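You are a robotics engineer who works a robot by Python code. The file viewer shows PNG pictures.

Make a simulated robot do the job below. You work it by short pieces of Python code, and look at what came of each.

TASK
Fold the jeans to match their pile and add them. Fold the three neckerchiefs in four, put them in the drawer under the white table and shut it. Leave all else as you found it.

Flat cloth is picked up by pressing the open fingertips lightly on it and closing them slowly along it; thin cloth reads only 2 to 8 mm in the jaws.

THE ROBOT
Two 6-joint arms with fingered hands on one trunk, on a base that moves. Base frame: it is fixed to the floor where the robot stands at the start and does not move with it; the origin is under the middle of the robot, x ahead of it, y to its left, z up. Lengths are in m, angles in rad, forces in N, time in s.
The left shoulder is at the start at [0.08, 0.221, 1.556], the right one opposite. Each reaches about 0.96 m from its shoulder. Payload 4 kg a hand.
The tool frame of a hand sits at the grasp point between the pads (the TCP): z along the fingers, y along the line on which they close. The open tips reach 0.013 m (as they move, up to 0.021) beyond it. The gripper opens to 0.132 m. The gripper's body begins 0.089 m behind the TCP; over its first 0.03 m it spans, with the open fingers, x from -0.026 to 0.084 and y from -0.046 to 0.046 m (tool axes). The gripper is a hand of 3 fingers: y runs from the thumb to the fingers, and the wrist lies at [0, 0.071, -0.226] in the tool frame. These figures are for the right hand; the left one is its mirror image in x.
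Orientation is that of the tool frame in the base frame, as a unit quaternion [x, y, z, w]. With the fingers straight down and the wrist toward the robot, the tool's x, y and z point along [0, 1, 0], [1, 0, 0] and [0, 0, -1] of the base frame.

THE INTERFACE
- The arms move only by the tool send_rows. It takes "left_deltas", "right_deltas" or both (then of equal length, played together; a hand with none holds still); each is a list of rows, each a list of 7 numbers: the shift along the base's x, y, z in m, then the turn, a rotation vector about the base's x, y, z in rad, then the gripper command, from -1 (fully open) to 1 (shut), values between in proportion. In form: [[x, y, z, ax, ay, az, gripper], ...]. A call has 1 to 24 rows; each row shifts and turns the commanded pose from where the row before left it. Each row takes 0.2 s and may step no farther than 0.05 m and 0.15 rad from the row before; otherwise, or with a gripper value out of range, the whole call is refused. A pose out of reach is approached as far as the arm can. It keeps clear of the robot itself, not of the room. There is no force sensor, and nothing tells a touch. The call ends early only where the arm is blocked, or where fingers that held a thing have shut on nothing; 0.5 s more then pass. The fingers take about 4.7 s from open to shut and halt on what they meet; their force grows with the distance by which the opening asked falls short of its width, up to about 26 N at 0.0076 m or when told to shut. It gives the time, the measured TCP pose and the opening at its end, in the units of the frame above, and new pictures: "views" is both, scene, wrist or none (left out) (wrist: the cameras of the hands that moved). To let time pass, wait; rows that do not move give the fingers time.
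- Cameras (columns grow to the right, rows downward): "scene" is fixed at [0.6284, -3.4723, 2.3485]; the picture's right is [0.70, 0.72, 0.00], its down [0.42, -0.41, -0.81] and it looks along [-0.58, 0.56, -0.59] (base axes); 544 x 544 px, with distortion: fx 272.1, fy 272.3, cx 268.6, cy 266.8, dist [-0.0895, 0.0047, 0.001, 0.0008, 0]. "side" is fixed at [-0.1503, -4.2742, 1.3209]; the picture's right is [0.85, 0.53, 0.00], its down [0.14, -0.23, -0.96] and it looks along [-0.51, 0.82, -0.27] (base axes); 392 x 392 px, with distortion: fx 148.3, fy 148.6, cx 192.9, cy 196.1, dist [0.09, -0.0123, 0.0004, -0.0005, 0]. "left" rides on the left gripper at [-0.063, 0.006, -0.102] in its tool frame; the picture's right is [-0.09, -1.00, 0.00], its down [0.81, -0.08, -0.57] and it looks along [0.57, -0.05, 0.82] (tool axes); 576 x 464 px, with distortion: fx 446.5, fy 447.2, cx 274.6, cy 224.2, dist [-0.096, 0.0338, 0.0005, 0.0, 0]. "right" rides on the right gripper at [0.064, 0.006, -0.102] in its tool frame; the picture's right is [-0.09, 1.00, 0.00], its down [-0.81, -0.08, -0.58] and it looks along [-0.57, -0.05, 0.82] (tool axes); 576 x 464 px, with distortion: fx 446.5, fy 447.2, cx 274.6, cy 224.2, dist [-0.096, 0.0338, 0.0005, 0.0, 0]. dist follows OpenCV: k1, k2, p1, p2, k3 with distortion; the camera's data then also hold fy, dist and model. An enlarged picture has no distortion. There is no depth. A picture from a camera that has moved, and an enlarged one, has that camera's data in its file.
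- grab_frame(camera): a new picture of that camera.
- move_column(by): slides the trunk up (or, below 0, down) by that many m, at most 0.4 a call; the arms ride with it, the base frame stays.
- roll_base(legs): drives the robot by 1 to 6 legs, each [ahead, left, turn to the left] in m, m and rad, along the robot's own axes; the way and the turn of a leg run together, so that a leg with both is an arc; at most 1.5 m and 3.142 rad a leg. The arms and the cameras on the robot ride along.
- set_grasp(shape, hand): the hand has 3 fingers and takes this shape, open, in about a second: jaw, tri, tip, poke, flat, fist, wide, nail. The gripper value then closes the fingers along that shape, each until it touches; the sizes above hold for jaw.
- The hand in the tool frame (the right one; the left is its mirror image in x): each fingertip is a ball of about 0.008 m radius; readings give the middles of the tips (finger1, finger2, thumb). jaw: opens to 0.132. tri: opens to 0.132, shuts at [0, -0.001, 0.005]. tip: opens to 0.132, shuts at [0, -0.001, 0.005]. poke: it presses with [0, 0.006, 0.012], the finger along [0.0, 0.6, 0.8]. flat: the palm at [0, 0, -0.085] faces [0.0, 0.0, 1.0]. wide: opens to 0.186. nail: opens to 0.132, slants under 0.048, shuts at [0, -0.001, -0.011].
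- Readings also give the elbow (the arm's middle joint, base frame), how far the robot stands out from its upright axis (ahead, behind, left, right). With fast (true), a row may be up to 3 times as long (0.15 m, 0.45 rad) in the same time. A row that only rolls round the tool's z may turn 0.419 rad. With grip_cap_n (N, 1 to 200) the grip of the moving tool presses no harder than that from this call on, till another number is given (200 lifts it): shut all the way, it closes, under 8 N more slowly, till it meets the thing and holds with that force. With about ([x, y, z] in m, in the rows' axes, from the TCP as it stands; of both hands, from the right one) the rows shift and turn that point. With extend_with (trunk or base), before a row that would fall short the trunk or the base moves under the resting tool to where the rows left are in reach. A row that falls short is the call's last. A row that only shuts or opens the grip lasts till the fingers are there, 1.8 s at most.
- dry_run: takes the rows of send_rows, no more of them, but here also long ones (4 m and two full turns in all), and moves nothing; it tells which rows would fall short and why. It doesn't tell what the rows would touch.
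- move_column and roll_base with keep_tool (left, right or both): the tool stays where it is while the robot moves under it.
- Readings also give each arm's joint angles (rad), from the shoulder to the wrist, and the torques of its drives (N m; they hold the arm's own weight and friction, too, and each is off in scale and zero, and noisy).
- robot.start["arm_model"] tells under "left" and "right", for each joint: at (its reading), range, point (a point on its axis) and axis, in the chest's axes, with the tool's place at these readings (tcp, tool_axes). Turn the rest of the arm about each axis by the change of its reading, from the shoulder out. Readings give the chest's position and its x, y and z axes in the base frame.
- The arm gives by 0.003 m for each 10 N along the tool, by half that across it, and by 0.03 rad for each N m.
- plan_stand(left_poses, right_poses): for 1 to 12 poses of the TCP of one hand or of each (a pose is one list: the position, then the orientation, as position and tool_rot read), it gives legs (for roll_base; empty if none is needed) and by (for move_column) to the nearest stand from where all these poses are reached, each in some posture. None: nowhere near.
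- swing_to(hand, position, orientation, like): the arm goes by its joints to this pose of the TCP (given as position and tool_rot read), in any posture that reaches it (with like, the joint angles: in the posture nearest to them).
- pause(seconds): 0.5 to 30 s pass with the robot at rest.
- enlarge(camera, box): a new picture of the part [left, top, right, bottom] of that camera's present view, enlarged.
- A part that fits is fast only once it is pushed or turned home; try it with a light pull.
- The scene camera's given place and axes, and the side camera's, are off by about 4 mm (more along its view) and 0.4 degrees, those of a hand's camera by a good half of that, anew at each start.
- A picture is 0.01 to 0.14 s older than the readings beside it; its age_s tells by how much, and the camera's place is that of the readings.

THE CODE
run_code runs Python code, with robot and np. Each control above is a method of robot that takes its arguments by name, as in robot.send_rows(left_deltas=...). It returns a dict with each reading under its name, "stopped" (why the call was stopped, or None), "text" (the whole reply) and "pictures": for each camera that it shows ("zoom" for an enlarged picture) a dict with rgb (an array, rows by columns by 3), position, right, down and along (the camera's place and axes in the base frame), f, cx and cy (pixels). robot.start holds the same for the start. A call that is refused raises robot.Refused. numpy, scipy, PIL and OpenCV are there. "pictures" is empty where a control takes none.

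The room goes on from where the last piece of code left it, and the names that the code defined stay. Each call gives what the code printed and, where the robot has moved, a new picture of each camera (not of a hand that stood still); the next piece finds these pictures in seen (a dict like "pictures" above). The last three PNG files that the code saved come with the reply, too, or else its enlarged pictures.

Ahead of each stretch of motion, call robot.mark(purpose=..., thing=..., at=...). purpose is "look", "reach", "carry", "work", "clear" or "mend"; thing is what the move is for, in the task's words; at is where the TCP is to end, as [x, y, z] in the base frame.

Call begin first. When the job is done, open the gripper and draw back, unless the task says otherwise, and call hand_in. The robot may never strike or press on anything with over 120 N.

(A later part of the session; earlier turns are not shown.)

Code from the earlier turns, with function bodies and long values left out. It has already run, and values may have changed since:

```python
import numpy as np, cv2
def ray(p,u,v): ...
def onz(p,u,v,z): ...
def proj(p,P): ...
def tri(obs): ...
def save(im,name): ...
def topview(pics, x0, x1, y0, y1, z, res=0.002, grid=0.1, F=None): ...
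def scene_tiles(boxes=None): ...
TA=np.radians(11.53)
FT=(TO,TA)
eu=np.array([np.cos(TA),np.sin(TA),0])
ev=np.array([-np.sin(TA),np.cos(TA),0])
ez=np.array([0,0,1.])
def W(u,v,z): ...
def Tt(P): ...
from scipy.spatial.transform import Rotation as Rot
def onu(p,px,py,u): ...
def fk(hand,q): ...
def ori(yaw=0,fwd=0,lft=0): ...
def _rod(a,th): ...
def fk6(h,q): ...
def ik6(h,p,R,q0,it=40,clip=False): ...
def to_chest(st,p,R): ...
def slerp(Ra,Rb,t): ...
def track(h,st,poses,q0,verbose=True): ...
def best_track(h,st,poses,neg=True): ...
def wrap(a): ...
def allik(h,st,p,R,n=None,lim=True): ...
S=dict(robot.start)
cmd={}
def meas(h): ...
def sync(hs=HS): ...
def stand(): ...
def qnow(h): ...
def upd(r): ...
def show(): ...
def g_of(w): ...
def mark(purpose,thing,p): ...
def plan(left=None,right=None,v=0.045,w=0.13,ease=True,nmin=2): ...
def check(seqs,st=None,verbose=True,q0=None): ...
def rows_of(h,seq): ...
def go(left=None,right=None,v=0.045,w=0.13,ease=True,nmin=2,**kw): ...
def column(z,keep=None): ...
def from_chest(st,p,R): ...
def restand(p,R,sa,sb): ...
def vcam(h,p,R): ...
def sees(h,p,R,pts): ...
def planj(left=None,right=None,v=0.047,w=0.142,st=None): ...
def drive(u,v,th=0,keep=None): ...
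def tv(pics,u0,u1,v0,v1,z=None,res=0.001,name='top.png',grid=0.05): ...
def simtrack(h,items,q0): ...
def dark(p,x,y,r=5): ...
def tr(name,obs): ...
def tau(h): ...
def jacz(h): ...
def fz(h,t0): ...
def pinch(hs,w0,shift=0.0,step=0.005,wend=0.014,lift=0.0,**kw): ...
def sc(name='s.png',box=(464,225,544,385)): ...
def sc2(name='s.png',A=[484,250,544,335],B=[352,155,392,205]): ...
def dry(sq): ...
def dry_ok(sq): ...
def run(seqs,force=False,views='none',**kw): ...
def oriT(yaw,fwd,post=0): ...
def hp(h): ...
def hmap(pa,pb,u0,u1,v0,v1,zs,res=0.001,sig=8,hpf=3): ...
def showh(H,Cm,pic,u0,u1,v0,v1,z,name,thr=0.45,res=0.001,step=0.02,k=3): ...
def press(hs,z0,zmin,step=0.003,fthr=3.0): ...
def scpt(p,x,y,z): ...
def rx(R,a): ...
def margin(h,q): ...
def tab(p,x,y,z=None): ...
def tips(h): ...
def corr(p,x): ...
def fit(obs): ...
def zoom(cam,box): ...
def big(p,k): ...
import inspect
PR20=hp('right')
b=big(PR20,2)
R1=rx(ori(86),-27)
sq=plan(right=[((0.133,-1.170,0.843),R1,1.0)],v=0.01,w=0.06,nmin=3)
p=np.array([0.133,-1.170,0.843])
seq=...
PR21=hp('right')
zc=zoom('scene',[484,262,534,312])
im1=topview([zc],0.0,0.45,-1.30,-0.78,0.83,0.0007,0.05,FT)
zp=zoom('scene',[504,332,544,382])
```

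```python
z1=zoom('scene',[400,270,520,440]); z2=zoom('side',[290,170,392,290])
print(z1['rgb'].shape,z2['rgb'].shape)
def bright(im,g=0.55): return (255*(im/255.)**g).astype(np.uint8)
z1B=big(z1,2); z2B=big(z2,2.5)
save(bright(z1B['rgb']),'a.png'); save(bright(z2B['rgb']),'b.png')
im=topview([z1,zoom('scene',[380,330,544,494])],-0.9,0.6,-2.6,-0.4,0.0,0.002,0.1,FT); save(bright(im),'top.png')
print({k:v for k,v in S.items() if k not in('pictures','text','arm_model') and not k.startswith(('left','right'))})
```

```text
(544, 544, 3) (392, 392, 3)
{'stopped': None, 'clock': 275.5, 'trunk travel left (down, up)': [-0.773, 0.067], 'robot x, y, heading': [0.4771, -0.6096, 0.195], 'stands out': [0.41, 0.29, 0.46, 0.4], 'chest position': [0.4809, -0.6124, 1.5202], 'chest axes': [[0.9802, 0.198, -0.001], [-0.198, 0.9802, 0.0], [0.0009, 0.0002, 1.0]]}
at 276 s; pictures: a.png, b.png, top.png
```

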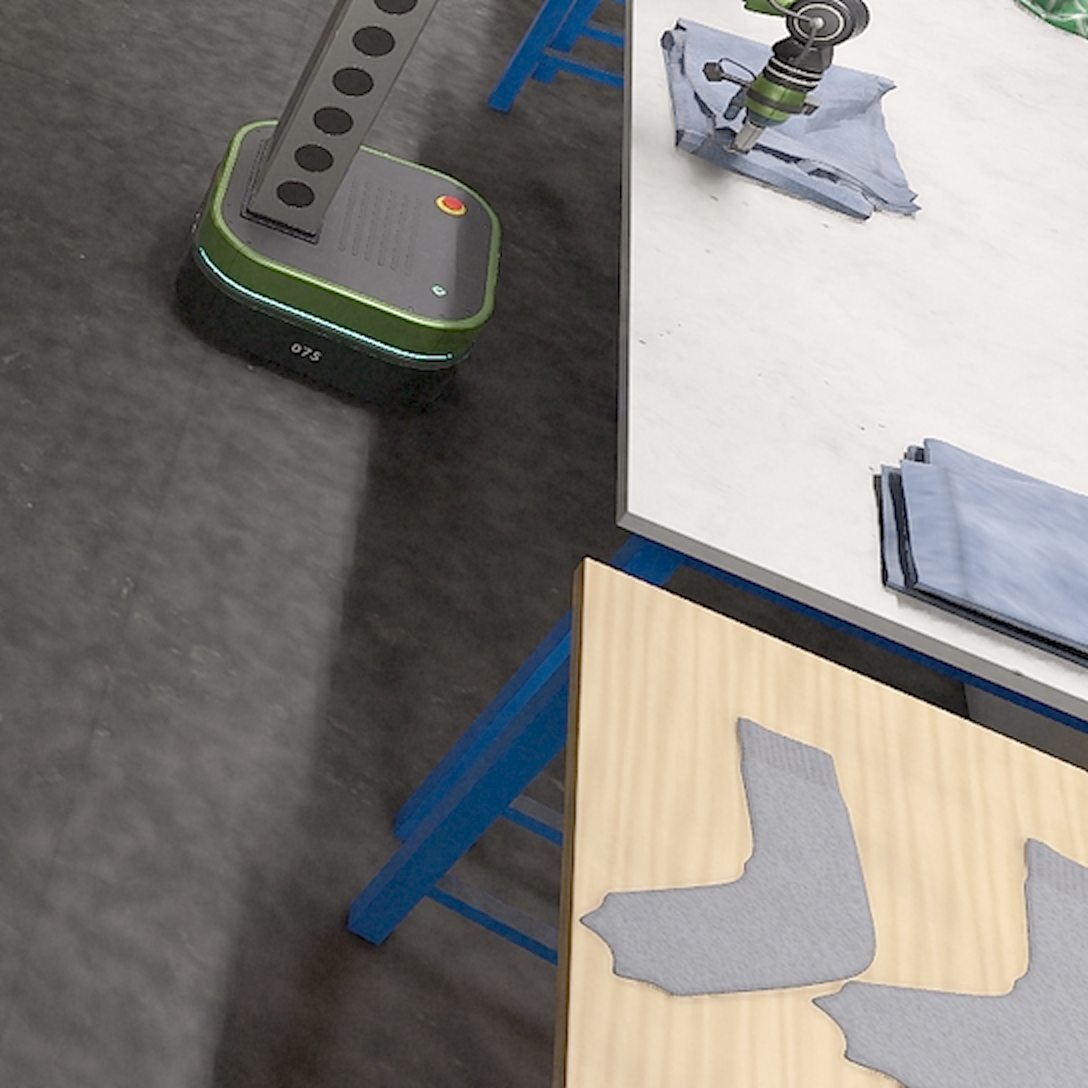

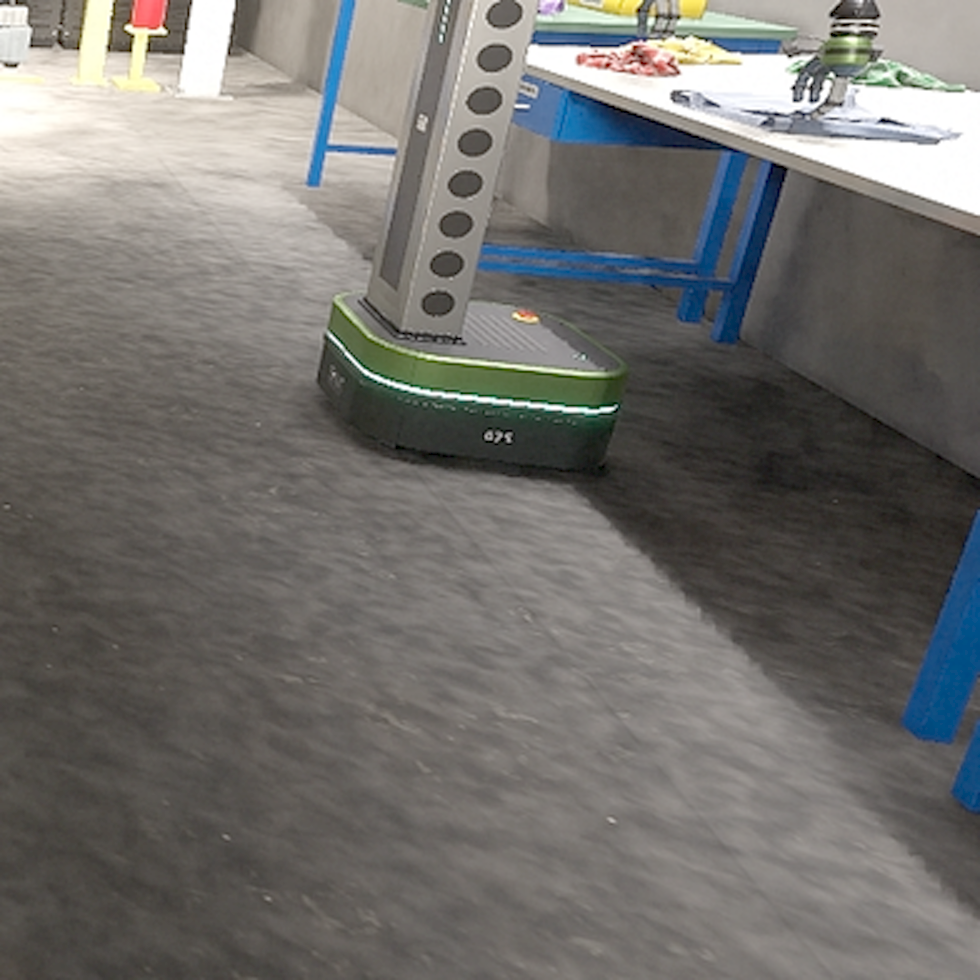

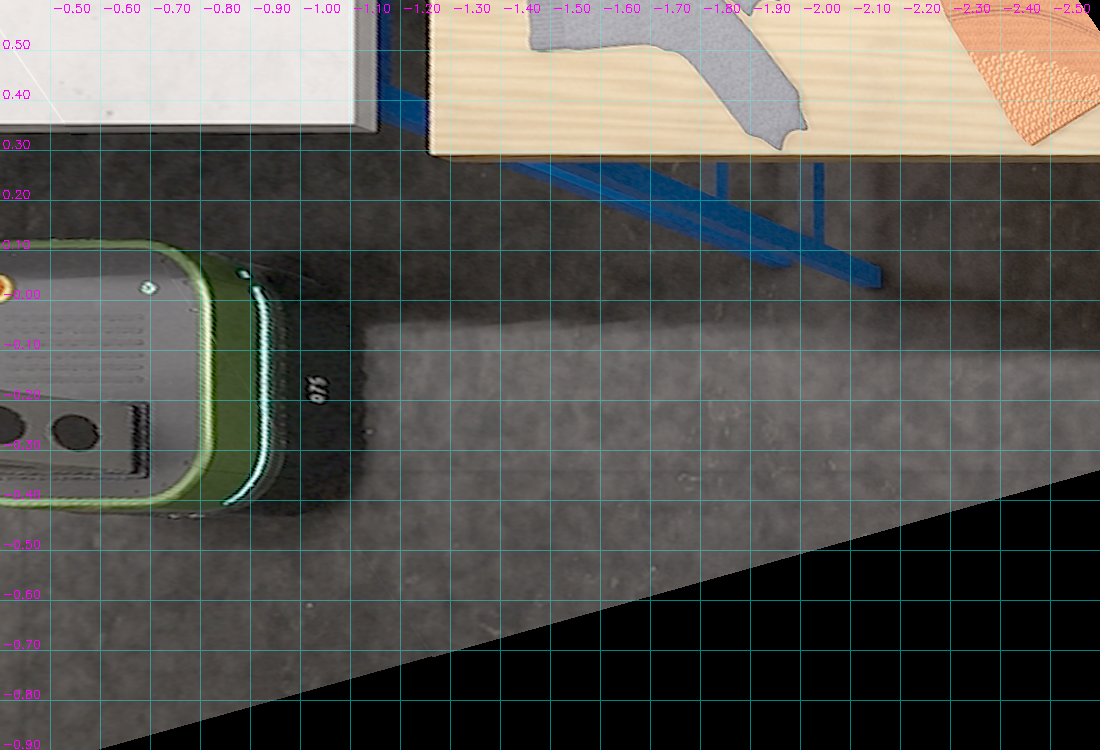

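```python
b=big(PR21,2); zaB=big(zoom('scene',[488,272,528,312]),2)
save(b['rgb'],'r.png'); save(zaB['rgb'],'a.png')
def RT(h,psi,tilt,toe):
    s=1 if h=='right' else -1
    return oriT(0,tilt,psi)@Rot.from_euler('y',s*toe,degrees=True).as_matrix()
print(RT('right',0,30,20).round(2)); print(RT('left',0,30,20).round(2))
for h in ('left','right'): print(h,[j['range'] for j in robot.start['arm_model'][h]['joints']] if 'joints' in robot.start['arm_model'][h] else robot.start['arm_model'][h].keys())
```

```text
[[-0.17  0.87  0.47]
 [ 0.94  0.    0.34]
 [ 0.3   0.5  -0.81]]
[[ 0.17  0.87  0.47]
 [ 0.94  0.   -0.34]
 [-0.3   0.5  -0.81]]
left dict_keys(['at', 'range', 'point', 'axis', 'slides', 'tcp', 'tool_axes'])
right dict_keys(['at', 'range', 'point', 'axis', 'slides', 'tcp', 'tool_axes'])
at 276 s; pictures: r.png, a.png
```

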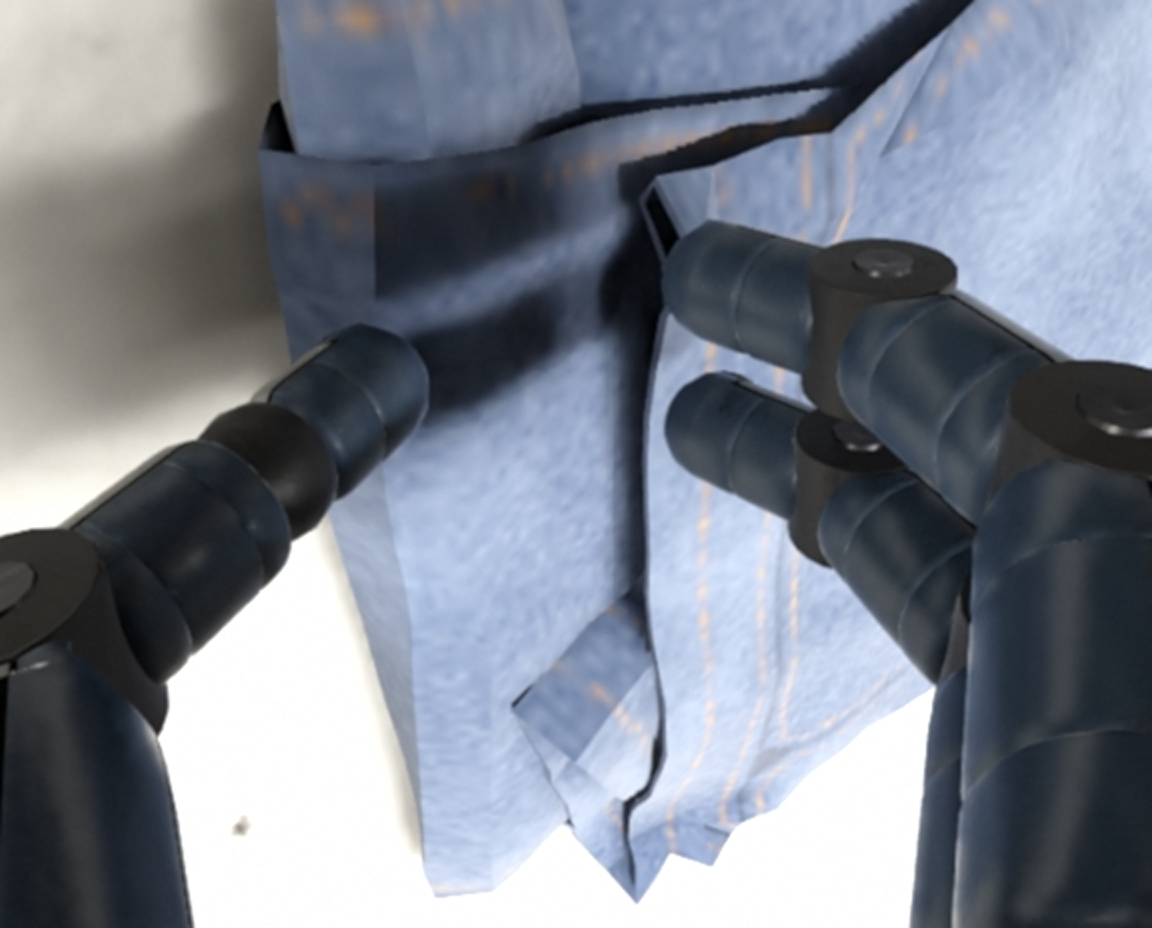

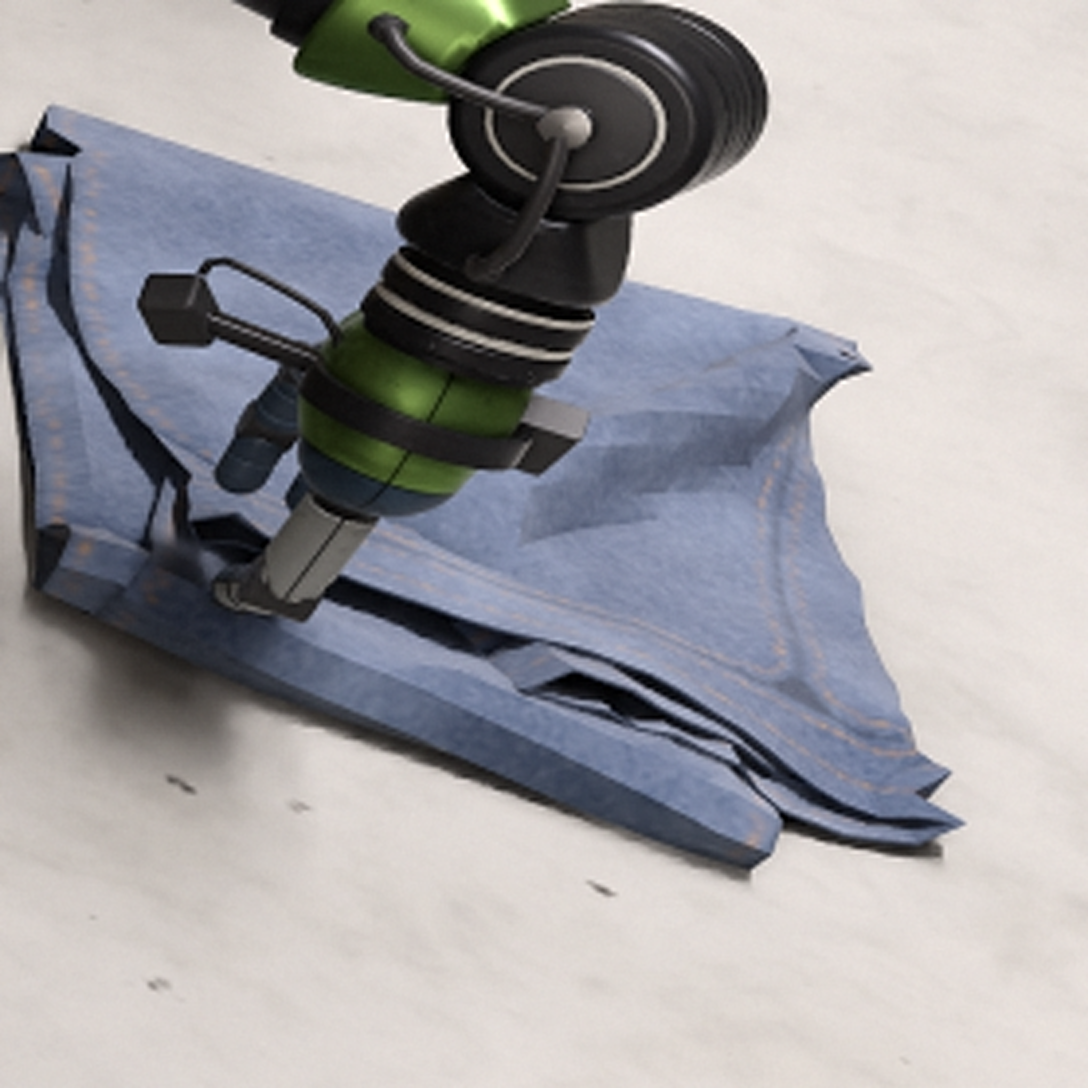

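```python
tr('foldB far',[(b,436,895),(zaB,752,868)])
tr('foldB far top',[(b,492,888),(zaB,775,820)])
tr('waist centre',[(b,636,901),(zaB,962,824)])
tr('inner corner',[(b,513,706),(zaB,520,690)])
tr('foldB near',[(b,261,151),(zaB,118,612)])
tr('outer corner',[(b,642,200),(zaB,192,525)])
for x,y in [(660,310),(646,450),(648,620),(660,740)]: print('wb',tab(b,x,y,0.836).round(3))
for x,y in [(275,270),(300,420),(345,560),(400,720),(425,870)]: print('fold',tab(b,x,y,0.815).round(3))
print(np.round(robot.start['arm_model']['right']['range'],2))
# pile corners
zpB=big(zp,2)
for nm,x,y in [('waist L',384,280),('waist R',428,680),('foldB L',462,210)]:
    print(nm,tab(zpB,x,y,0.848).round(3))
print('bottom', tab(zpB,326,680,0.81).round(3),tab(zpB,322,294,0.822).round(3))
```

```text
foldB far [ 0.3033 -1.2434  0.8137] [0.0029, 0.0029]
foldB far top [ 0.3038 -1.2277  0.8238] [0.0007, 0.0007]
waist centre [ 0.3643 -1.1853  0.8207] [0.0011, 0.0011]
inner corner [ 0.2227 -1.2099  0.8342] [0.0005, 0.0005]
foldB near [ 0.1016 -1.2203  0.8199] [0.0002, 0.0002]
outer corner [ 0.1198 -1.1694  0.8381] [0.0009, 0.0009]
wb [ 0.142 -1.167  0.836]
wb [ 0.17  -1.172  0.836]
wb [ 0.215 -1.177  0.836]
wb [ 0.259 -1.177  0.836]
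fold [ 0.121 -1.224  0.815]
fold [ 0.149 -1.228  0.815]
fold [ 0.182 -1.23   0.815]
fold [ 0.232 -1.232  0.815]
fold [ 0.293 -1.242  0.815]
[[-1.87  1.87]
 [-1.15  2.16]
 [ 0.    0.  ]
 [ 0.03  2.57]
 [-2.86  2.86]
 [-2.01  2.01]
 [-3.    3.  ]]
waist L [ 0.275 -1.789  0.848]
waist R [ 0.269 -1.989  0.848]
foldB L [ 0.302 -1.733  0.848]
bottom [ 0.261 -1.966  0.81 ] [ 0.27  -1.777  0.822]
at 276 s; pictures: none, as the robot has not moved
```

```python
def base_ok(u,v,th,clear=0.04):
    c,s=np.cos(th),np.sin(th)
    for P in [(0.065,-1.93),(0.065,-1.98),(0.11,-1.93),(0.025,-2.11),(0.025,-2.16),(0.05,-0.09),(0.05,-0.01),(0.1,-0.09)]:
        d=np.array(P)-[u,v]; x=c*d[0]+s*d[1]; y=-s*d[0]+c*d[1]
        q=np.abs([x,y])-[0.16,0.13]; dist=np.linalg.norm(np.maximum(q,0))-0.1
        if dist<clear: return False
    # column vs table edge
    for x,y in [(-0.07,0.11),(-0.07,-0.11),(-0.21,0.11),(-0.21,-0.11)]:
        if u+c*x-s*y>0.02-clear: return False
    return True
def mgn(h,st,p,R):
    s=allik(h,st,p,R,lim=False)
    if not s: return -9,None
    return margin(h,s[0]).min(),s[0]
PSI=86
GL=np.array([0.145,-1.19,0.826]); GR=np.array([0.278,-1.2,0.826])
res=[]
for th in (30,45,60,75):
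  for u in (-0.06,-0.12,-0.18,-0.24):
    for v in (-1.4,-1.47,-1.54,-1.61,-1.68):
      if not base_ok(u,v,np.radians(th)): continue
      for z in (1.5,1.58):
        st=(u,v,np.radians(th),z); m=[]
        for h,G in (('left',GL),('right',GR)):
            m.append(mgn(h,st,G,RT(h,PSI,13,20))[0])
            m.append(mgn(h,st,G+[0,0.03,0],RT(h,PSI,30,20))[0])
            m.append(mgn(h,st,G+[0.02,0.22,0.36],RT(h,PSI,60,20))[0])
        res.append((min(m),u,v,th,z,np.round(m,2)))
res.sort(key=lambda r:-r[0])
for r in res[:20]: print(r)
```

```text
(np.float64(0.21658149187706854), -0.12, -1.54, 60, 1.58, array([0.64, 0.58, 0.33, 0.26, 0.46, 0.22]))
(np.float64(0.20149068740021936), -0.12, -1.47, 45, 1.58, array([0.39, 0.36, 0.27, 0.25, 0.46, 0.2 ]))
(np.float64(0.20115444310209396), -0.06, -1.47, 45, 1.58, array([0.24, 0.21, 0.25, 0.33, 0.55, 0.2 ]))
(np.float64(0.17120000836038818), -0.12, -1.4, 30, 1.58, array([0.2 , 0.2 , 0.17, 0.2 , 0.42, 0.18]))
(np.float64(0.15775861393807578), -0.12, -1.61, 60, 1.5, array([0.45, 0.59, 0.17, 0.19, 0.38, 0.16]))
(np.float64(0.1326970126595841), -0.12, -1.54, 75, 1.58, array([0.37, 0.48, 0.4 , 0.29, 0.52, 0.13]))
(np.float64(0.12307517700274517), -0.18, -1.47, 60, 1.58, array([0.56, 0.61, 0.33, 0.36, 0.55, 0.12]))
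(np.float64(0.12198654613488458), -0.12, -1.47, 60, 1.58, array([0.55, 0.51, 0.3 , 0.28, 0.51, 0.12]))
(np.float64(0.11829084047901728), -0.06, -1.4, 45, 1.58, array([0.2 , 0.19, 0.18, 0.25, 0.5 , 0.12]))
(np.float64(0.11107887172629027), -0.18, -1.4, 45, 1.58, array([0.51, 0.5 , 0.24, 0.37, 0.52, 0.11]))
(np.float64(0.10648136791344309), -0.12, -1.4, 45, 1.58, array([0.35, 0.34, 0.24, 0.29, 0.51, 0.11]))
(np.float64(0.08691248257523654), -0.24, -1.54, 60, 1.5, array([0.59, 0.66, 0.25, 0.23, 0.39, 0.09]))
(np.float64(0.0803292393383972), -0.24, -1.47, 45, 1.5, array([0.63, 0.6 , 0.1 , 0.26, 0.4 , 0.08]))
(np.float64(0.06927666680657574), -0.18, -1.61, 60, 1.5, array([0.54, 0.72, 0.24, 0.07, 0.4 , 0.19]))
(np.float64(0.0643601744271558), -0.18, -1.61, 75, 1.5, array([0.29, 0.46, 0.36, 0.13, 0.33, 0.06]))
(np.float64(0.05315283557133399), -0.12, -1.47, 75, 1.58, array([0.57, 0.63, 0.35, 0.25, 0.46, 0.05]))
(np.float64(0.05193576845566161), -0.12, -1.54, 45, 1.5, array([0.39, 0.33, 0.05, 0.18, 0.38, 0.14]))
(np.float64(0.05036216123837134), -0.18, -1.54, 60, 1.5, array([0.57, 0.65, 0.17, 0.12, 0.32, 0.05]))
(np.float64(0.04963707820827079), -0.18, -1.54, 45, 1.5, array([0.53, 0.48, 0.1 , 0.05, 0.39, 0.18]))
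(np.float64(0.04517319060777525), -0.12, -1.61, 75, 1.5, array([0.51, 0.7 , 0.27, 0.07, 0.3 , 0.05]))
at 276 s; pictures: none, as the robot has not moved
```

```python
FL=np.array([0.343,-1.775,0.87]); FR=np.array([0.343,-1.908,0.87])
res=[]
for th in (-40,-30,-20,-10,0):
  for u in (0.0,-0.05,-0.1,-0.16,-0.24):
    for v in (-1.5,-1.56,-1.62,-1.84):
      if not base_ok(u,v,np.radians(th)): continue
      for z in (1.52,1.58):
        st=(u,v,np.radians(th),z); m=[]
        for h,G in (('left',FL),('right',FR)):
            m.append(mgn(h,st,G+[0.30,0,0.34],RT(h,0,60,20))[0])
            m.append(mgn(h,st,G+[0.2,0,0.13],RT(h,0,45,20))[0])
            m.append(mgn(h,st,G,RT(h,0,40,20))[0])
            m.append(mgn(h,st,G+[-0.1,0,0.03],RT(h,0,40,20))[0])
        res.append((round(min(m),2),u,v,th,z,np.round(m,2)))
res.sort(key=lambda r:-r[0])
for r in res[:16]: print(r)
```

```text
(np.float64(0.38), -0.1, -1.56, -20, 1.58, array([0.43, 0.65, 0.56, 0.41, 0.42, 0.46, 0.58, 0.38]))
(np.float64(0.36), -0.24, -1.84, 0, 1.52, array([0.5 , 0.48, 0.57, 0.36, 0.5 , 0.48, 0.56, 0.36]))
(np.float64(0.34), -0.1, -1.5, -10, 1.58, array([0.6 , 0.37, 0.48, 0.67, 0.34, 0.49, 0.54, 0.39]))
(np.float64(0.34), -0.16, -1.62, -10, 1.58, array([0.54, 0.56, 0.66, 0.44, 0.46, 0.44, 0.61, 0.34]))
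(np.float64(0.31), -0.05, -1.5, -30, 1.58, array([0.36, 0.63, 0.54, 0.45, 0.42, 0.31, 0.58, 0.4 ]))
(np.float64(0.31), -0.05, -1.5, -20, 1.58, array([0.43, 0.68, 0.65, 0.54, 0.31, 0.46, 0.53, 0.38]))
(np.float64(0.3), -0.16, -1.62, -20, 1.52, array([0.31, 0.47, 0.49, 0.31, 0.45, 0.4 , 0.45, 0.3 ]))
(np.float64(0.3), -0.1, -1.56, -10, 1.58, array([0.51, 0.66, 0.68, 0.5 , 0.32, 0.46, 0.54, 0.3 ]))
(np.float64(0.29), -0.05, -1.56, -30, 1.58, array([0.31, 0.58, 0.39, 0.29, 0.39, 0.51, 0.57, 0.36]))
(np.float64(0.29), -0.16, -1.62, -10, 1.52, array([0.4 , 0.54, 0.6 , 0.41, 0.32, 0.39, 0.42, 0.29]))
(np.float64(0.28), -0.16, -1.56, -10, 1.58, array([0.64, 0.29, 0.55, 0.58, 0.48, 0.28, 0.6 , 0.42]))
(np.float64(0.27), -0.05, -1.56, -20, 1.58, array([0.36, 0.62, 0.49, 0.38, 0.3 , 0.44, 0.52, 0.27]))
(np.float64(0.27), -0.1, -1.62, -20, 1.58, array([0.37, 0.59, 0.43, 0.27, 0.41, 0.54, 0.57, 0.29]))
(np.float64(0.26), -0.16, -1.56, -10, 1.52, array([0.49, 0.59, 0.73, 0.54, 0.34, 0.41, 0.4 , 0.26]))
(np.float64(0.25), -0.1, -1.56, -20, 1.52, array([0.28, 0.48, 0.51, 0.38, 0.28, 0.36, 0.39, 0.25]))
(np.float64(0.24), -0.1, -1.5, -20, 1.58, array([0.5 , 0.66, 0.67, 0.57, 0.45, 0.24, 0.59, 0.4 ]))
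at 276 s; pictures: none, as the robot has not moved
```

```python
SG=(-0.125,-1.54,np.radians(57),1.58); SD=(-0.11,-1.56,np.radians(-20),1.58)
st0=stand()
def emu(items):
    out={'left':[],'right':[]}
    for st,d in items:
        for h in d:
            p,R,g=d[h]; pp,RR=restand(np.array(p,float),R,st,st0); out[h].append((pp,RR,g))
    return out
G={'left':GL,'right':GR}; F={'left':FL,'right':FR}; HS=('left','right')
items=[(SG,{h:(G[h]+[0,-0.01,0.07],RT(h,PSI,22,20),g_of(0.08)) for h in HS}),
       (SG,{h:(G[h],RT(h,PSI,13,20),g_of(0.08)) for h in HS}),
       (SG,{h:(G[h]+[0,0.03,0],RT(h,PSI,30,20),g_of(0.02)) for h in HS}),
       (SG,{h:(G[h]+[0.02,0.22,0.36],RT(h,PSI,60,20),g_of(0.02)) for h in HS}),
       (SD,{h:(F[h]+[0.3,0,0.34],RT(h,0,60,20),g_of(0.02)) for h in HS}),
       (SD,{h:(F[h]+[0.2,0,0.13],RT(h,0,45,20),g_of(0.02)) for h in HS}),
       (SD,{h:(F[h],RT(h,0,40,20),g_of(0.02)) for h in HS})]
wp=emu(items)
sq=planj(**wp); check(sq); print(dry(sq)['text'])
```

```text
check left rows 91 margin 0.26 at row 0 joint 1 wrist 1.07 elbow z 1.14 dq 0.17 q_end [-0.62  0.08  1.21  0.2  -1.09  0.67]
check right rows 91 margin 0.09 at row 38 joint 2 wrist 1.38 elbow z 1.14 dq 0.13 q_end [ 0.12  0.17  1.09  0.22 -1.42 -0.75]
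Traceback (most recent call last):
  File "code114", line 18, in <module>
    sq=planj(**wp); check(sq); print(dry(sq)['text'])
                                     ~~~^^^^
  File "code29", line 7, in dry
    r=robot.dry_run(**{h+'_deltas':rows_of(h,[s[i] for i in idx]) for h,s in sq.items()}); return r
                                   ~~~~~~~^^^^^^^^^^^^^^^^^^^^^^^
  File "code11", line 69, in rows_of
    rows.append([*map(float,RT@(p-pp)),*map(float,RT@Rot.from_matrix(R@Rp.T).as_rotvec()),float(g)]); pp,Rp=p,R
                            ~~^^~~~~~
ValueError: matmul: Input operand 0 does not have enough dimensions (has 0, gufunc core with signature (n?,k),(k,m?)->(n?,m?) requires 1)
at 276 s; pictures: none, as the robot has not moved
```

```python
import types
HT=RT
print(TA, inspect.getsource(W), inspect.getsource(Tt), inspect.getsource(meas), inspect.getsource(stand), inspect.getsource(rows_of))
used=set()
def names(co):
    s=set(co.co_names)
    for c_ in co.co_consts:
        if isinstance(c_,types.CodeType): s|=names(c_)
    return s
for k,f in list(globals().items()):
    if isinstance(f,types.FunctionType) and f.__globals__ is globals(): used|={n for n in names(f.__code__) if n in globals() and not isinstance(globals()[n],(types.FunctionType,types.ModuleType))}
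print(sorted(used)); print(FT)
```

```text
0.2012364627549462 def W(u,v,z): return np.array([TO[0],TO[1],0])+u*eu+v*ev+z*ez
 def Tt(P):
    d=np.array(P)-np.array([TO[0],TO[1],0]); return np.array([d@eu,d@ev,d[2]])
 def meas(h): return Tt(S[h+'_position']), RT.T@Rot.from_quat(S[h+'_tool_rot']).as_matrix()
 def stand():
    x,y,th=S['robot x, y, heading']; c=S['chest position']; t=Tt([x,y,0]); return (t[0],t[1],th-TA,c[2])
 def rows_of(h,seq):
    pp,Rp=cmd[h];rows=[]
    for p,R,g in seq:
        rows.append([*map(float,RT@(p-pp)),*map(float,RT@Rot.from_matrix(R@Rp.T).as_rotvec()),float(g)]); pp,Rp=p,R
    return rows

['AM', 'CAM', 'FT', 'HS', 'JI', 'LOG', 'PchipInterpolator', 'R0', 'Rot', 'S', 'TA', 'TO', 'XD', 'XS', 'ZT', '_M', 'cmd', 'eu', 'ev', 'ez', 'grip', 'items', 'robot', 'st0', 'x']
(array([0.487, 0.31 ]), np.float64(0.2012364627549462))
at 276 s; pictures: none, as the robot has not moved
```

```python
RT=np.c_[eu,ev,ez]
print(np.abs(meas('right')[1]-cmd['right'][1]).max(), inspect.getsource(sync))
sq=planj(**wp); print(dry(sq)['text'])
```

```text
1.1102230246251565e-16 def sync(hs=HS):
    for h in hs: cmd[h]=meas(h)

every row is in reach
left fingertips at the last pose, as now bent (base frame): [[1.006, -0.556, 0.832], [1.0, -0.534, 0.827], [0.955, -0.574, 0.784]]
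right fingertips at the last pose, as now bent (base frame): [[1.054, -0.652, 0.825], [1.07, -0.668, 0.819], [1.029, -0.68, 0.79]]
at 276 s; pictures: scene, side
```

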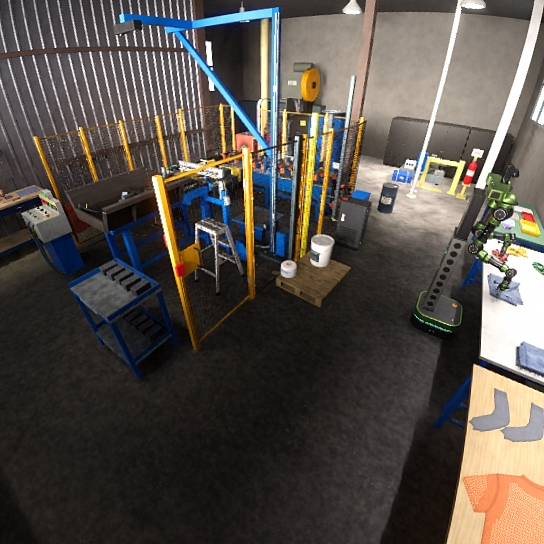

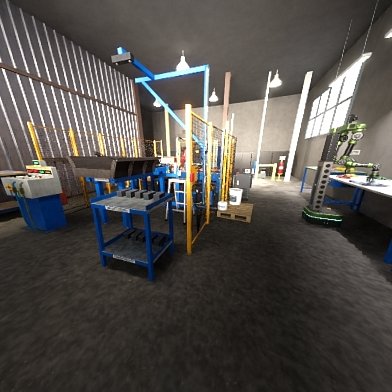

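```python
mark('reach','jeans',(0.21,-1.2,0.87))
column(1.58); drive(SG[0],SG[1],SG[2]); show()
def scoop_pose(h,Fm,d,dz,psi,toe):
    """fingers' mid tip centre at Fm, thumb centre d behind and dz lower"""
    tilt=np.degrees(np.arctan2(dz,d)); R=HT(h,psi,tilt,toe); L=np.hypot(d,dz); w=L-0.017
    p=np.array(Fm)-R@np.array([0,L/2,0.005])
    return p,R,w
FM={'left':np.array([0.148,-1.146,0.836]),'right':np.array([0.280,-1.154,0.835])}
hov={}
for h in HS:
    p,R,w=scoop_pose(h,FM[h],0.098,0.023,PSI,20); print(h,p,w)
    hov[h]=[(p+[-0.003,-0.02,0.05],HT(h,PSI,20,20),g_of(w))]
sq=planj(**hov); check(sq)
for h in HS: print(h,np.array([s[0] for s in sq[h]]).round(3)[::2])
print(dry(sq)['text'])
```

```text
t 280.6 stand [-0.112 -1.557  1.017  1.58 ]
  left p [-0.2477 -1.0505  0.9717] z [ 0.    0.01 -1.  ] y [ 0.85 -0.53 -0.  ] w 0.0554 dcmd [0. 0. 0.] q [ 0.34 -0.24  1.89 -0.66 -1.42 -1.88]
  right p [ 0.3151 -1.4402  0.9207] z [-0.37  0.27 -0.89] y [-0.72  0.52  0.46] w 0.031 dcmd [0. 0. 0.] q [ 0.44 -0.29  1.81 -0.21 -1.44 -1.93]
left [ 0.14280111 -1.19583226  0.82907418] 0.0836628034578811
right [ 0.27821298 -1.20407085  0.82807418] 0.0836628034578811
check left rows 18 margin 0.26 at row 0 joint 1 wrist 1.35 elbow z 1.20 dq 0.16 q_end [-0.57 -0.03  1.41  0.47 -1.35  0.77]
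check right rows 18 margin 0.22 at row 0 joint 1 wrist 1.44 elbow z 1.20 dq 0.07 q_end [ 0.01  0.2   1.12  0.06 -1.78 -0.67]
left [[-0.228 -1.046  0.967]
 [-0.151 -1.034  0.952]
 [-0.08  -1.032  0.945]
 [-0.017 -1.039  0.941]
 [ 0.035 -1.054  0.937]
 [ 0.076 -1.077  0.929]
 [ 0.107 -1.108  0.917]
 [ 0.128 -1.149  0.901]
 [ 0.139 -1.201  0.883]]
right [[ 0.315 -1.433  0.918]
 [ 0.315 -1.402  0.91 ]
 [ 0.314 -1.372  0.903]
 [ 0.312 -1.344  0.897]
 [ 0.308 -1.317  0.891]
 [ 0.303 -1.292  0.887]
 [ 0.296 -1.268  0.883]
 [ 0.288 -1.247  0.88 ]
 [ 0.278 -1.228  0.878]]
every row is in reach
left fingertips at the last pose, as now bent (base frame): [[0.875, -0.817, 0.89], [0.852, -0.816, 0.882], [0.872, -0.885, 0.862]]
right fingertips at the last pose, as now bent (base frame): [[0.985, -0.812, 0.886], [1.007, -0.806, 0.878], [1.002, -0.855, 0.866]]
at 281 s; pictures: scene, right, left, side
```

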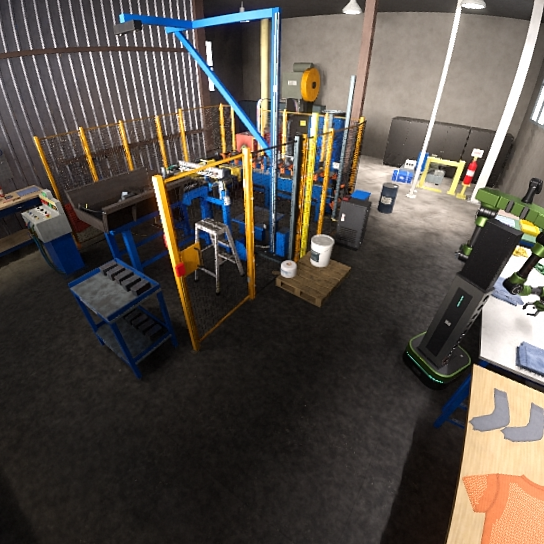

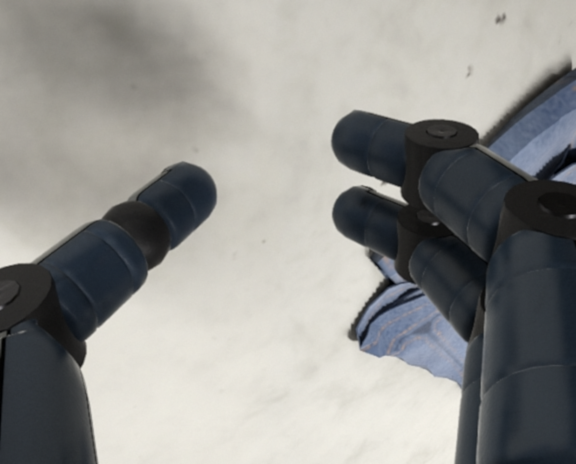

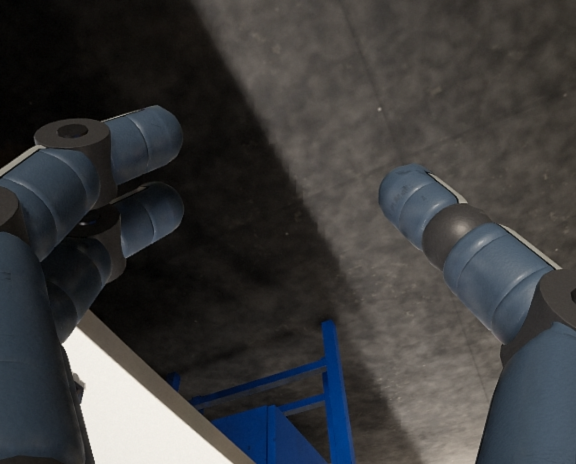

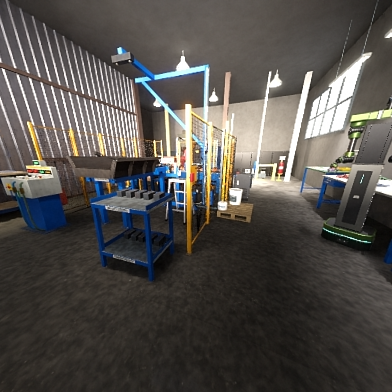

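```python
run(sq); show()
for h in HS: print(h,[t.round(3) for t in tips(h)])
PL=hp('left'); PR=hp('right')
save(np.hstack([big(PL,1.5)['rgb'],big(PR,1.5)['rgb']]),'r.png')
o=sc2('s.png',A=[484,255,544,335])
im=np.hstack([topview([p],0.02,0.42,-1.30,-1.05,0.83,0.0005,0.05,FT) for p in (PL,PR)]); save(im,'top.png')
```

```text
t 284.8 stand [-0.109 -1.553  1.009  1.58 ]
  left p [ 0.1387 -1.2141  0.8778] z [ 0.36  0.3  -0.88] y [0.07 0.94 0.34] w 0.0823 dcmd [-1.1  1.7 -1.3] q [-0.55 -0.04  1.42  0.47 -1.36  0.77]
  right p [ 0.2746 -1.2226  0.8776] z [-0.32  0.34 -0.88] y [0.07 0.94 0.34] w 0.0853 dcmd [-0.6  1.5 -0.5] q [-0.    0.21  1.12  0.06 -1.78 -0.66]
left [array([ 0.155, -1.168,  0.894]), array([ 0.132, -1.165,  0.887]), array([ 0.137, -1.261,  0.856])]
right [array([ 0.265, -1.175,  0.893]), array([ 0.287, -1.174,  0.884]), array([ 0.27 , -1.269,  0.856])]
at 285 s; pictures: scene, right, left, side, r.png, s.png, top.png
```

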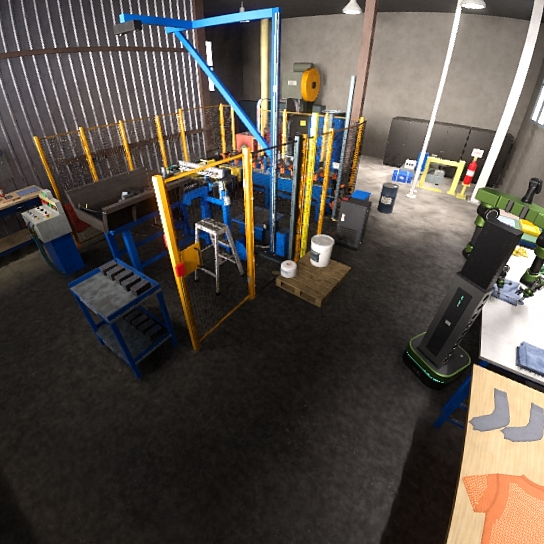

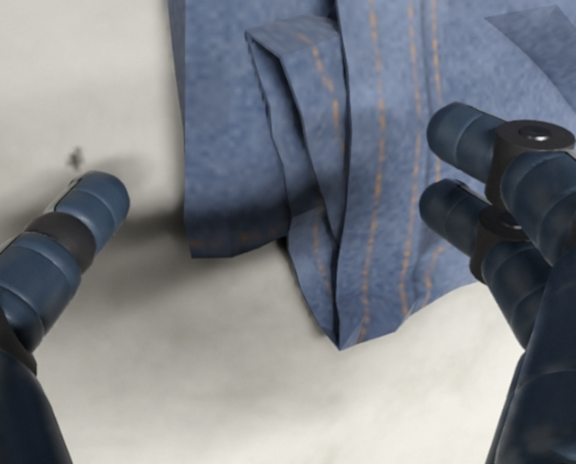

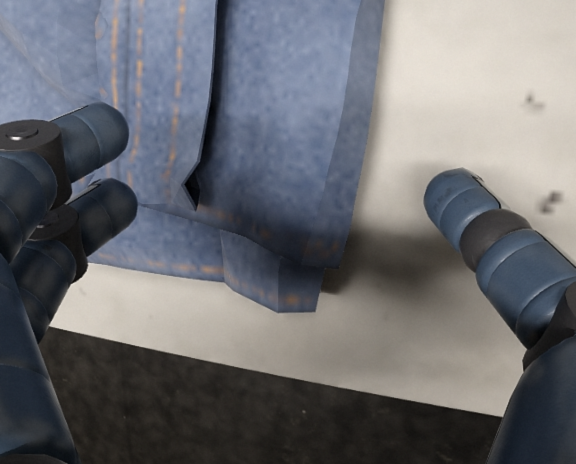

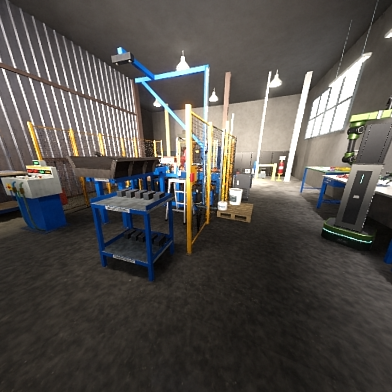

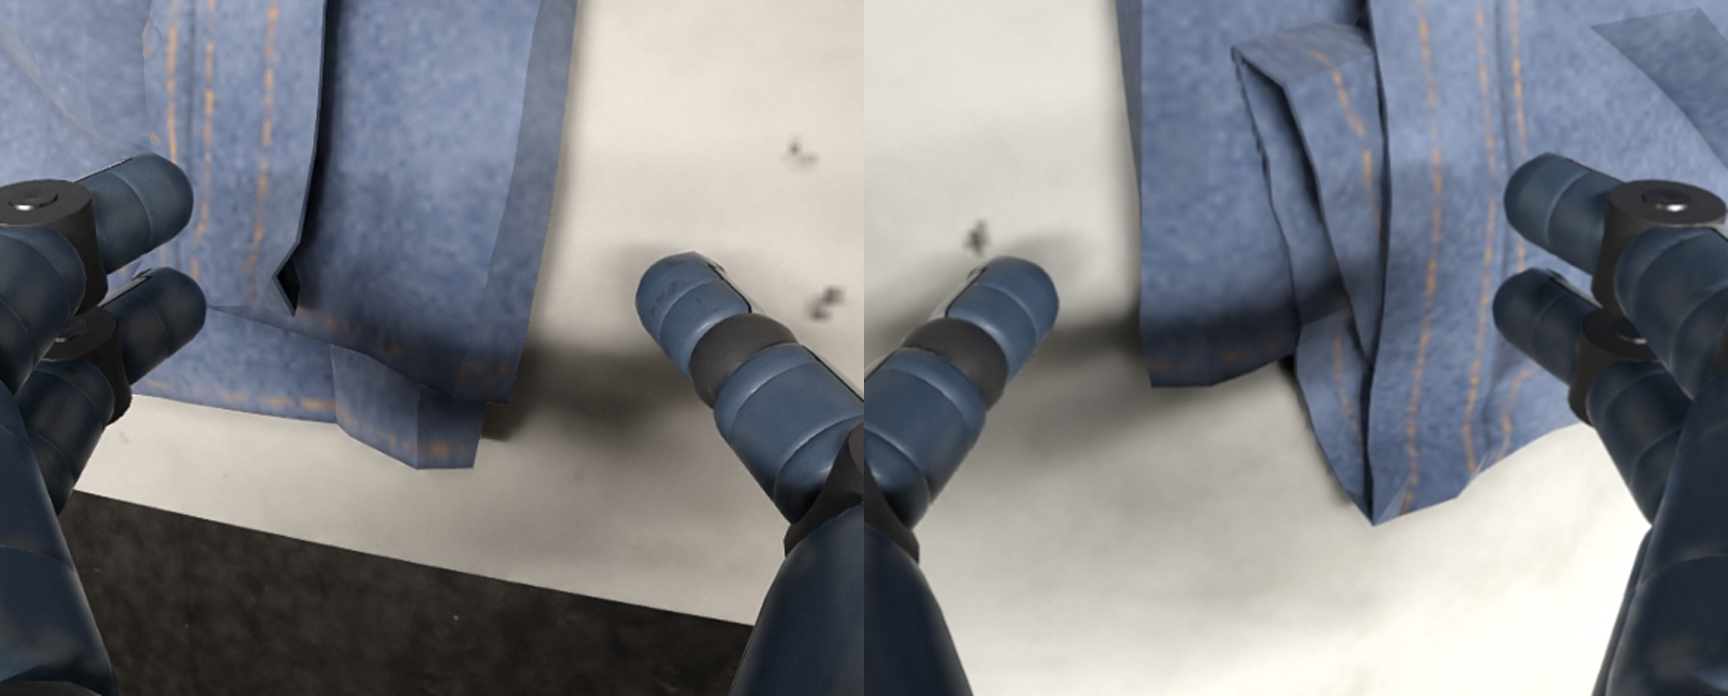

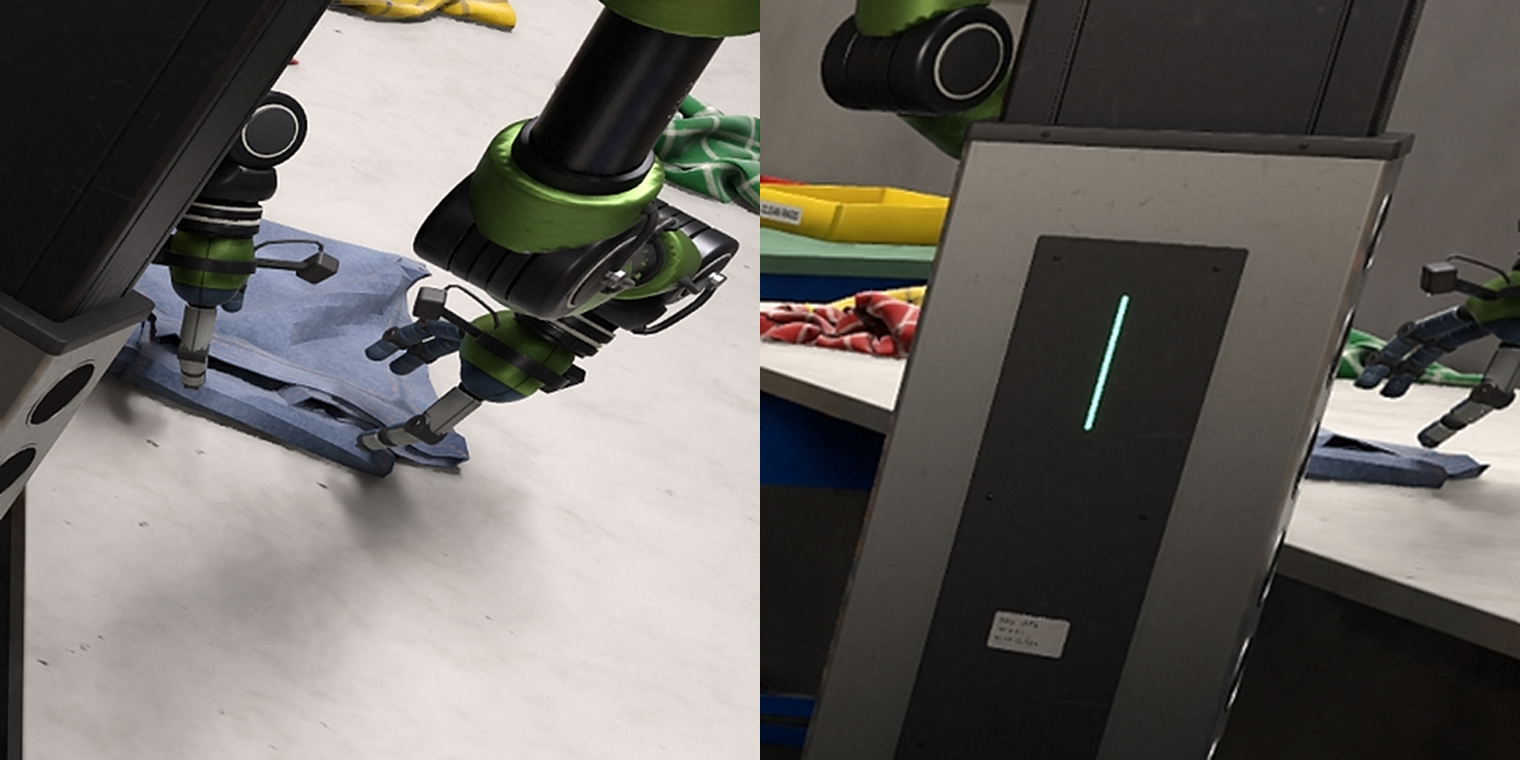

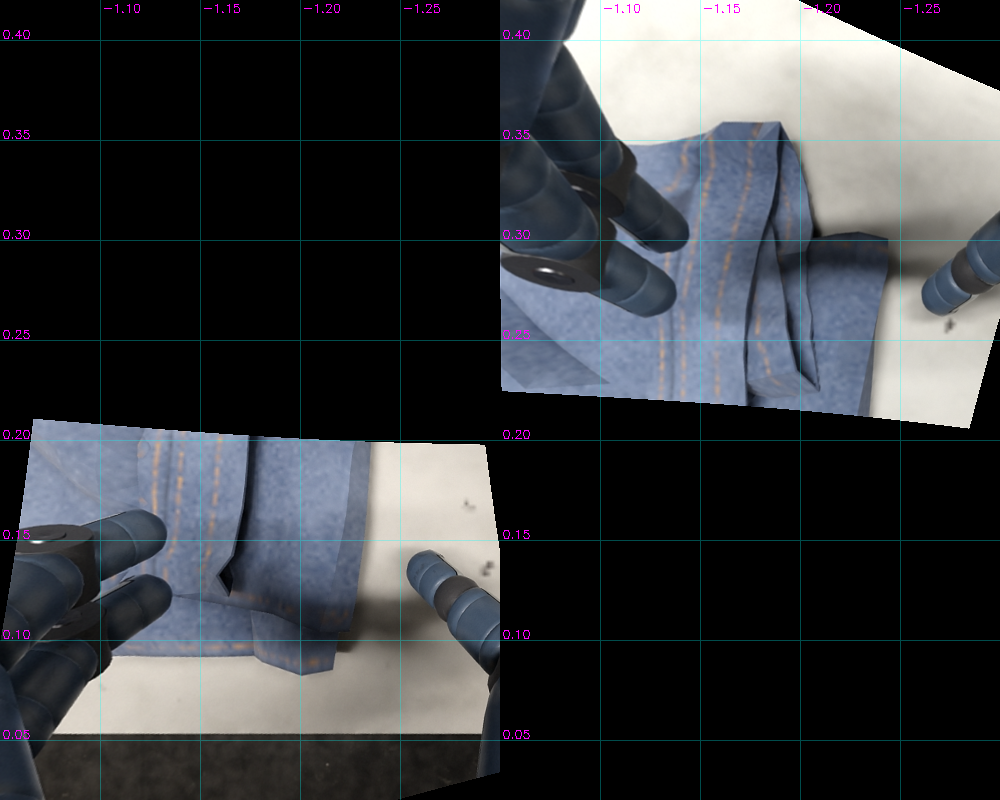

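```python
FM={'left':np.array([0.148,-1.145,0.8315]),'right':np.array([0.280,-1.155,0.834])}
def scoop2(h,Fm,d,zt,psi,toe,tmax=25):
    dz=min(Fm[2]-zt,d*np.tan(np.radians(tmax))); return scoop_pose(h,Fm,d,dz,psi,toe)
a={}
for h in HS:
    p,R,w=scoop2(h,FM[h],0.10,0.8125,PSI,20); a[h]=[(p+[0,0,0.015],R,g_of(w)),(p,R,g_of(w))]
sq=plan(**a,v=0.014,w=0.06); run(sq); show()
for h in HS: print(h,[t.round(4) for t in tips(h)])
sq={h:[] for h in HS}
for d in np.arange(0.095,0.064,-0.005):
    for h in HS:
        p,R,w=scoop2(h,FM[h],d,0.8115,PSI,20); sq[h].append((p,R,g_of(w)))
run(sq,grip_cap_n=18); show()
for h in HS: print(h,[t.round(4) for t in tips(h)])
def both(name='r.png',k=1.5):
    global PL,PR
    PL=hp('left'); PR=hp('right'); save(np.hstack([big(PL,k)['rgb'],big(PR,k)['rgb']]),name)
both(); za=zoom('scene',[490,268,534,312]); save(big(za,2)['rgb'],'a.png')
```

```text
t 287.3 stand [-0.109 -1.553  1.009  1.58 ]
  left p [ 0.1421 -1.1934  0.8257] z [ 0.35  0.15 -0.92] y [0.07 0.98 0.19] w 0.0836 dcmd [-0.6  2.2 -0.9] q [-0.43  0.12  1.07  0.6  -1.34  0.57]
  right p [ 0.2773 -1.2037  0.8276] z [-0.33  0.22 -0.92] y [0.07 0.98 0.21] w 0.0857 dcmd [-0.9  2.3 -0.2] q [-0.05  0.52  0.46  0.04 -1.56 -0.61]
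left [array([ 0.1587, -1.1456,  0.8347]), array([ 0.1364, -1.1421,  0.8265]), array([ 0.14  , -1.2435,  0.8121])]
right [array([ 0.2683, -1.1535,  0.8366]), array([ 0.2908, -1.1525,  0.8298]), array([ 0.2721, -1.2524,  0.813 ])]
t 289.5 stand [-0.109 -1.553  1.009  1.58 ]
  left p [ 0.1436 -1.1765  0.8257] z [ 0.36  0.25 -0.9 ] y [0.07 0.95 0.3 ] w 0.0529 dcmd [-0.3  2.2 -0.3] q [-0.44  0.1   1.09  0.52 -1.27  0.58]
  right p [ 0.2786 -1.1877  0.8278] z [-0.32  0.33 -0.89] y [0.07 0.94 0.32] w 0.0301 dcmd [-0.7  1.4  0.6] q [-0.04  0.44  0.6   0.07 -1.51 -0.65]
left [array([ 0.1591, -1.1454,  0.8345]), array([ 0.1362, -1.1399,  0.8274]), array([ 0.1424, -1.2094,  0.8111])]
right [array([ 0.267 , -1.1659,  0.8342]), array([ 0.2907, -1.1646,  0.8266]), array([ 0.2757, -1.2081,  0.8165])]
at 290 s; pictures: scene, right, left, side, r.png, a.png
```

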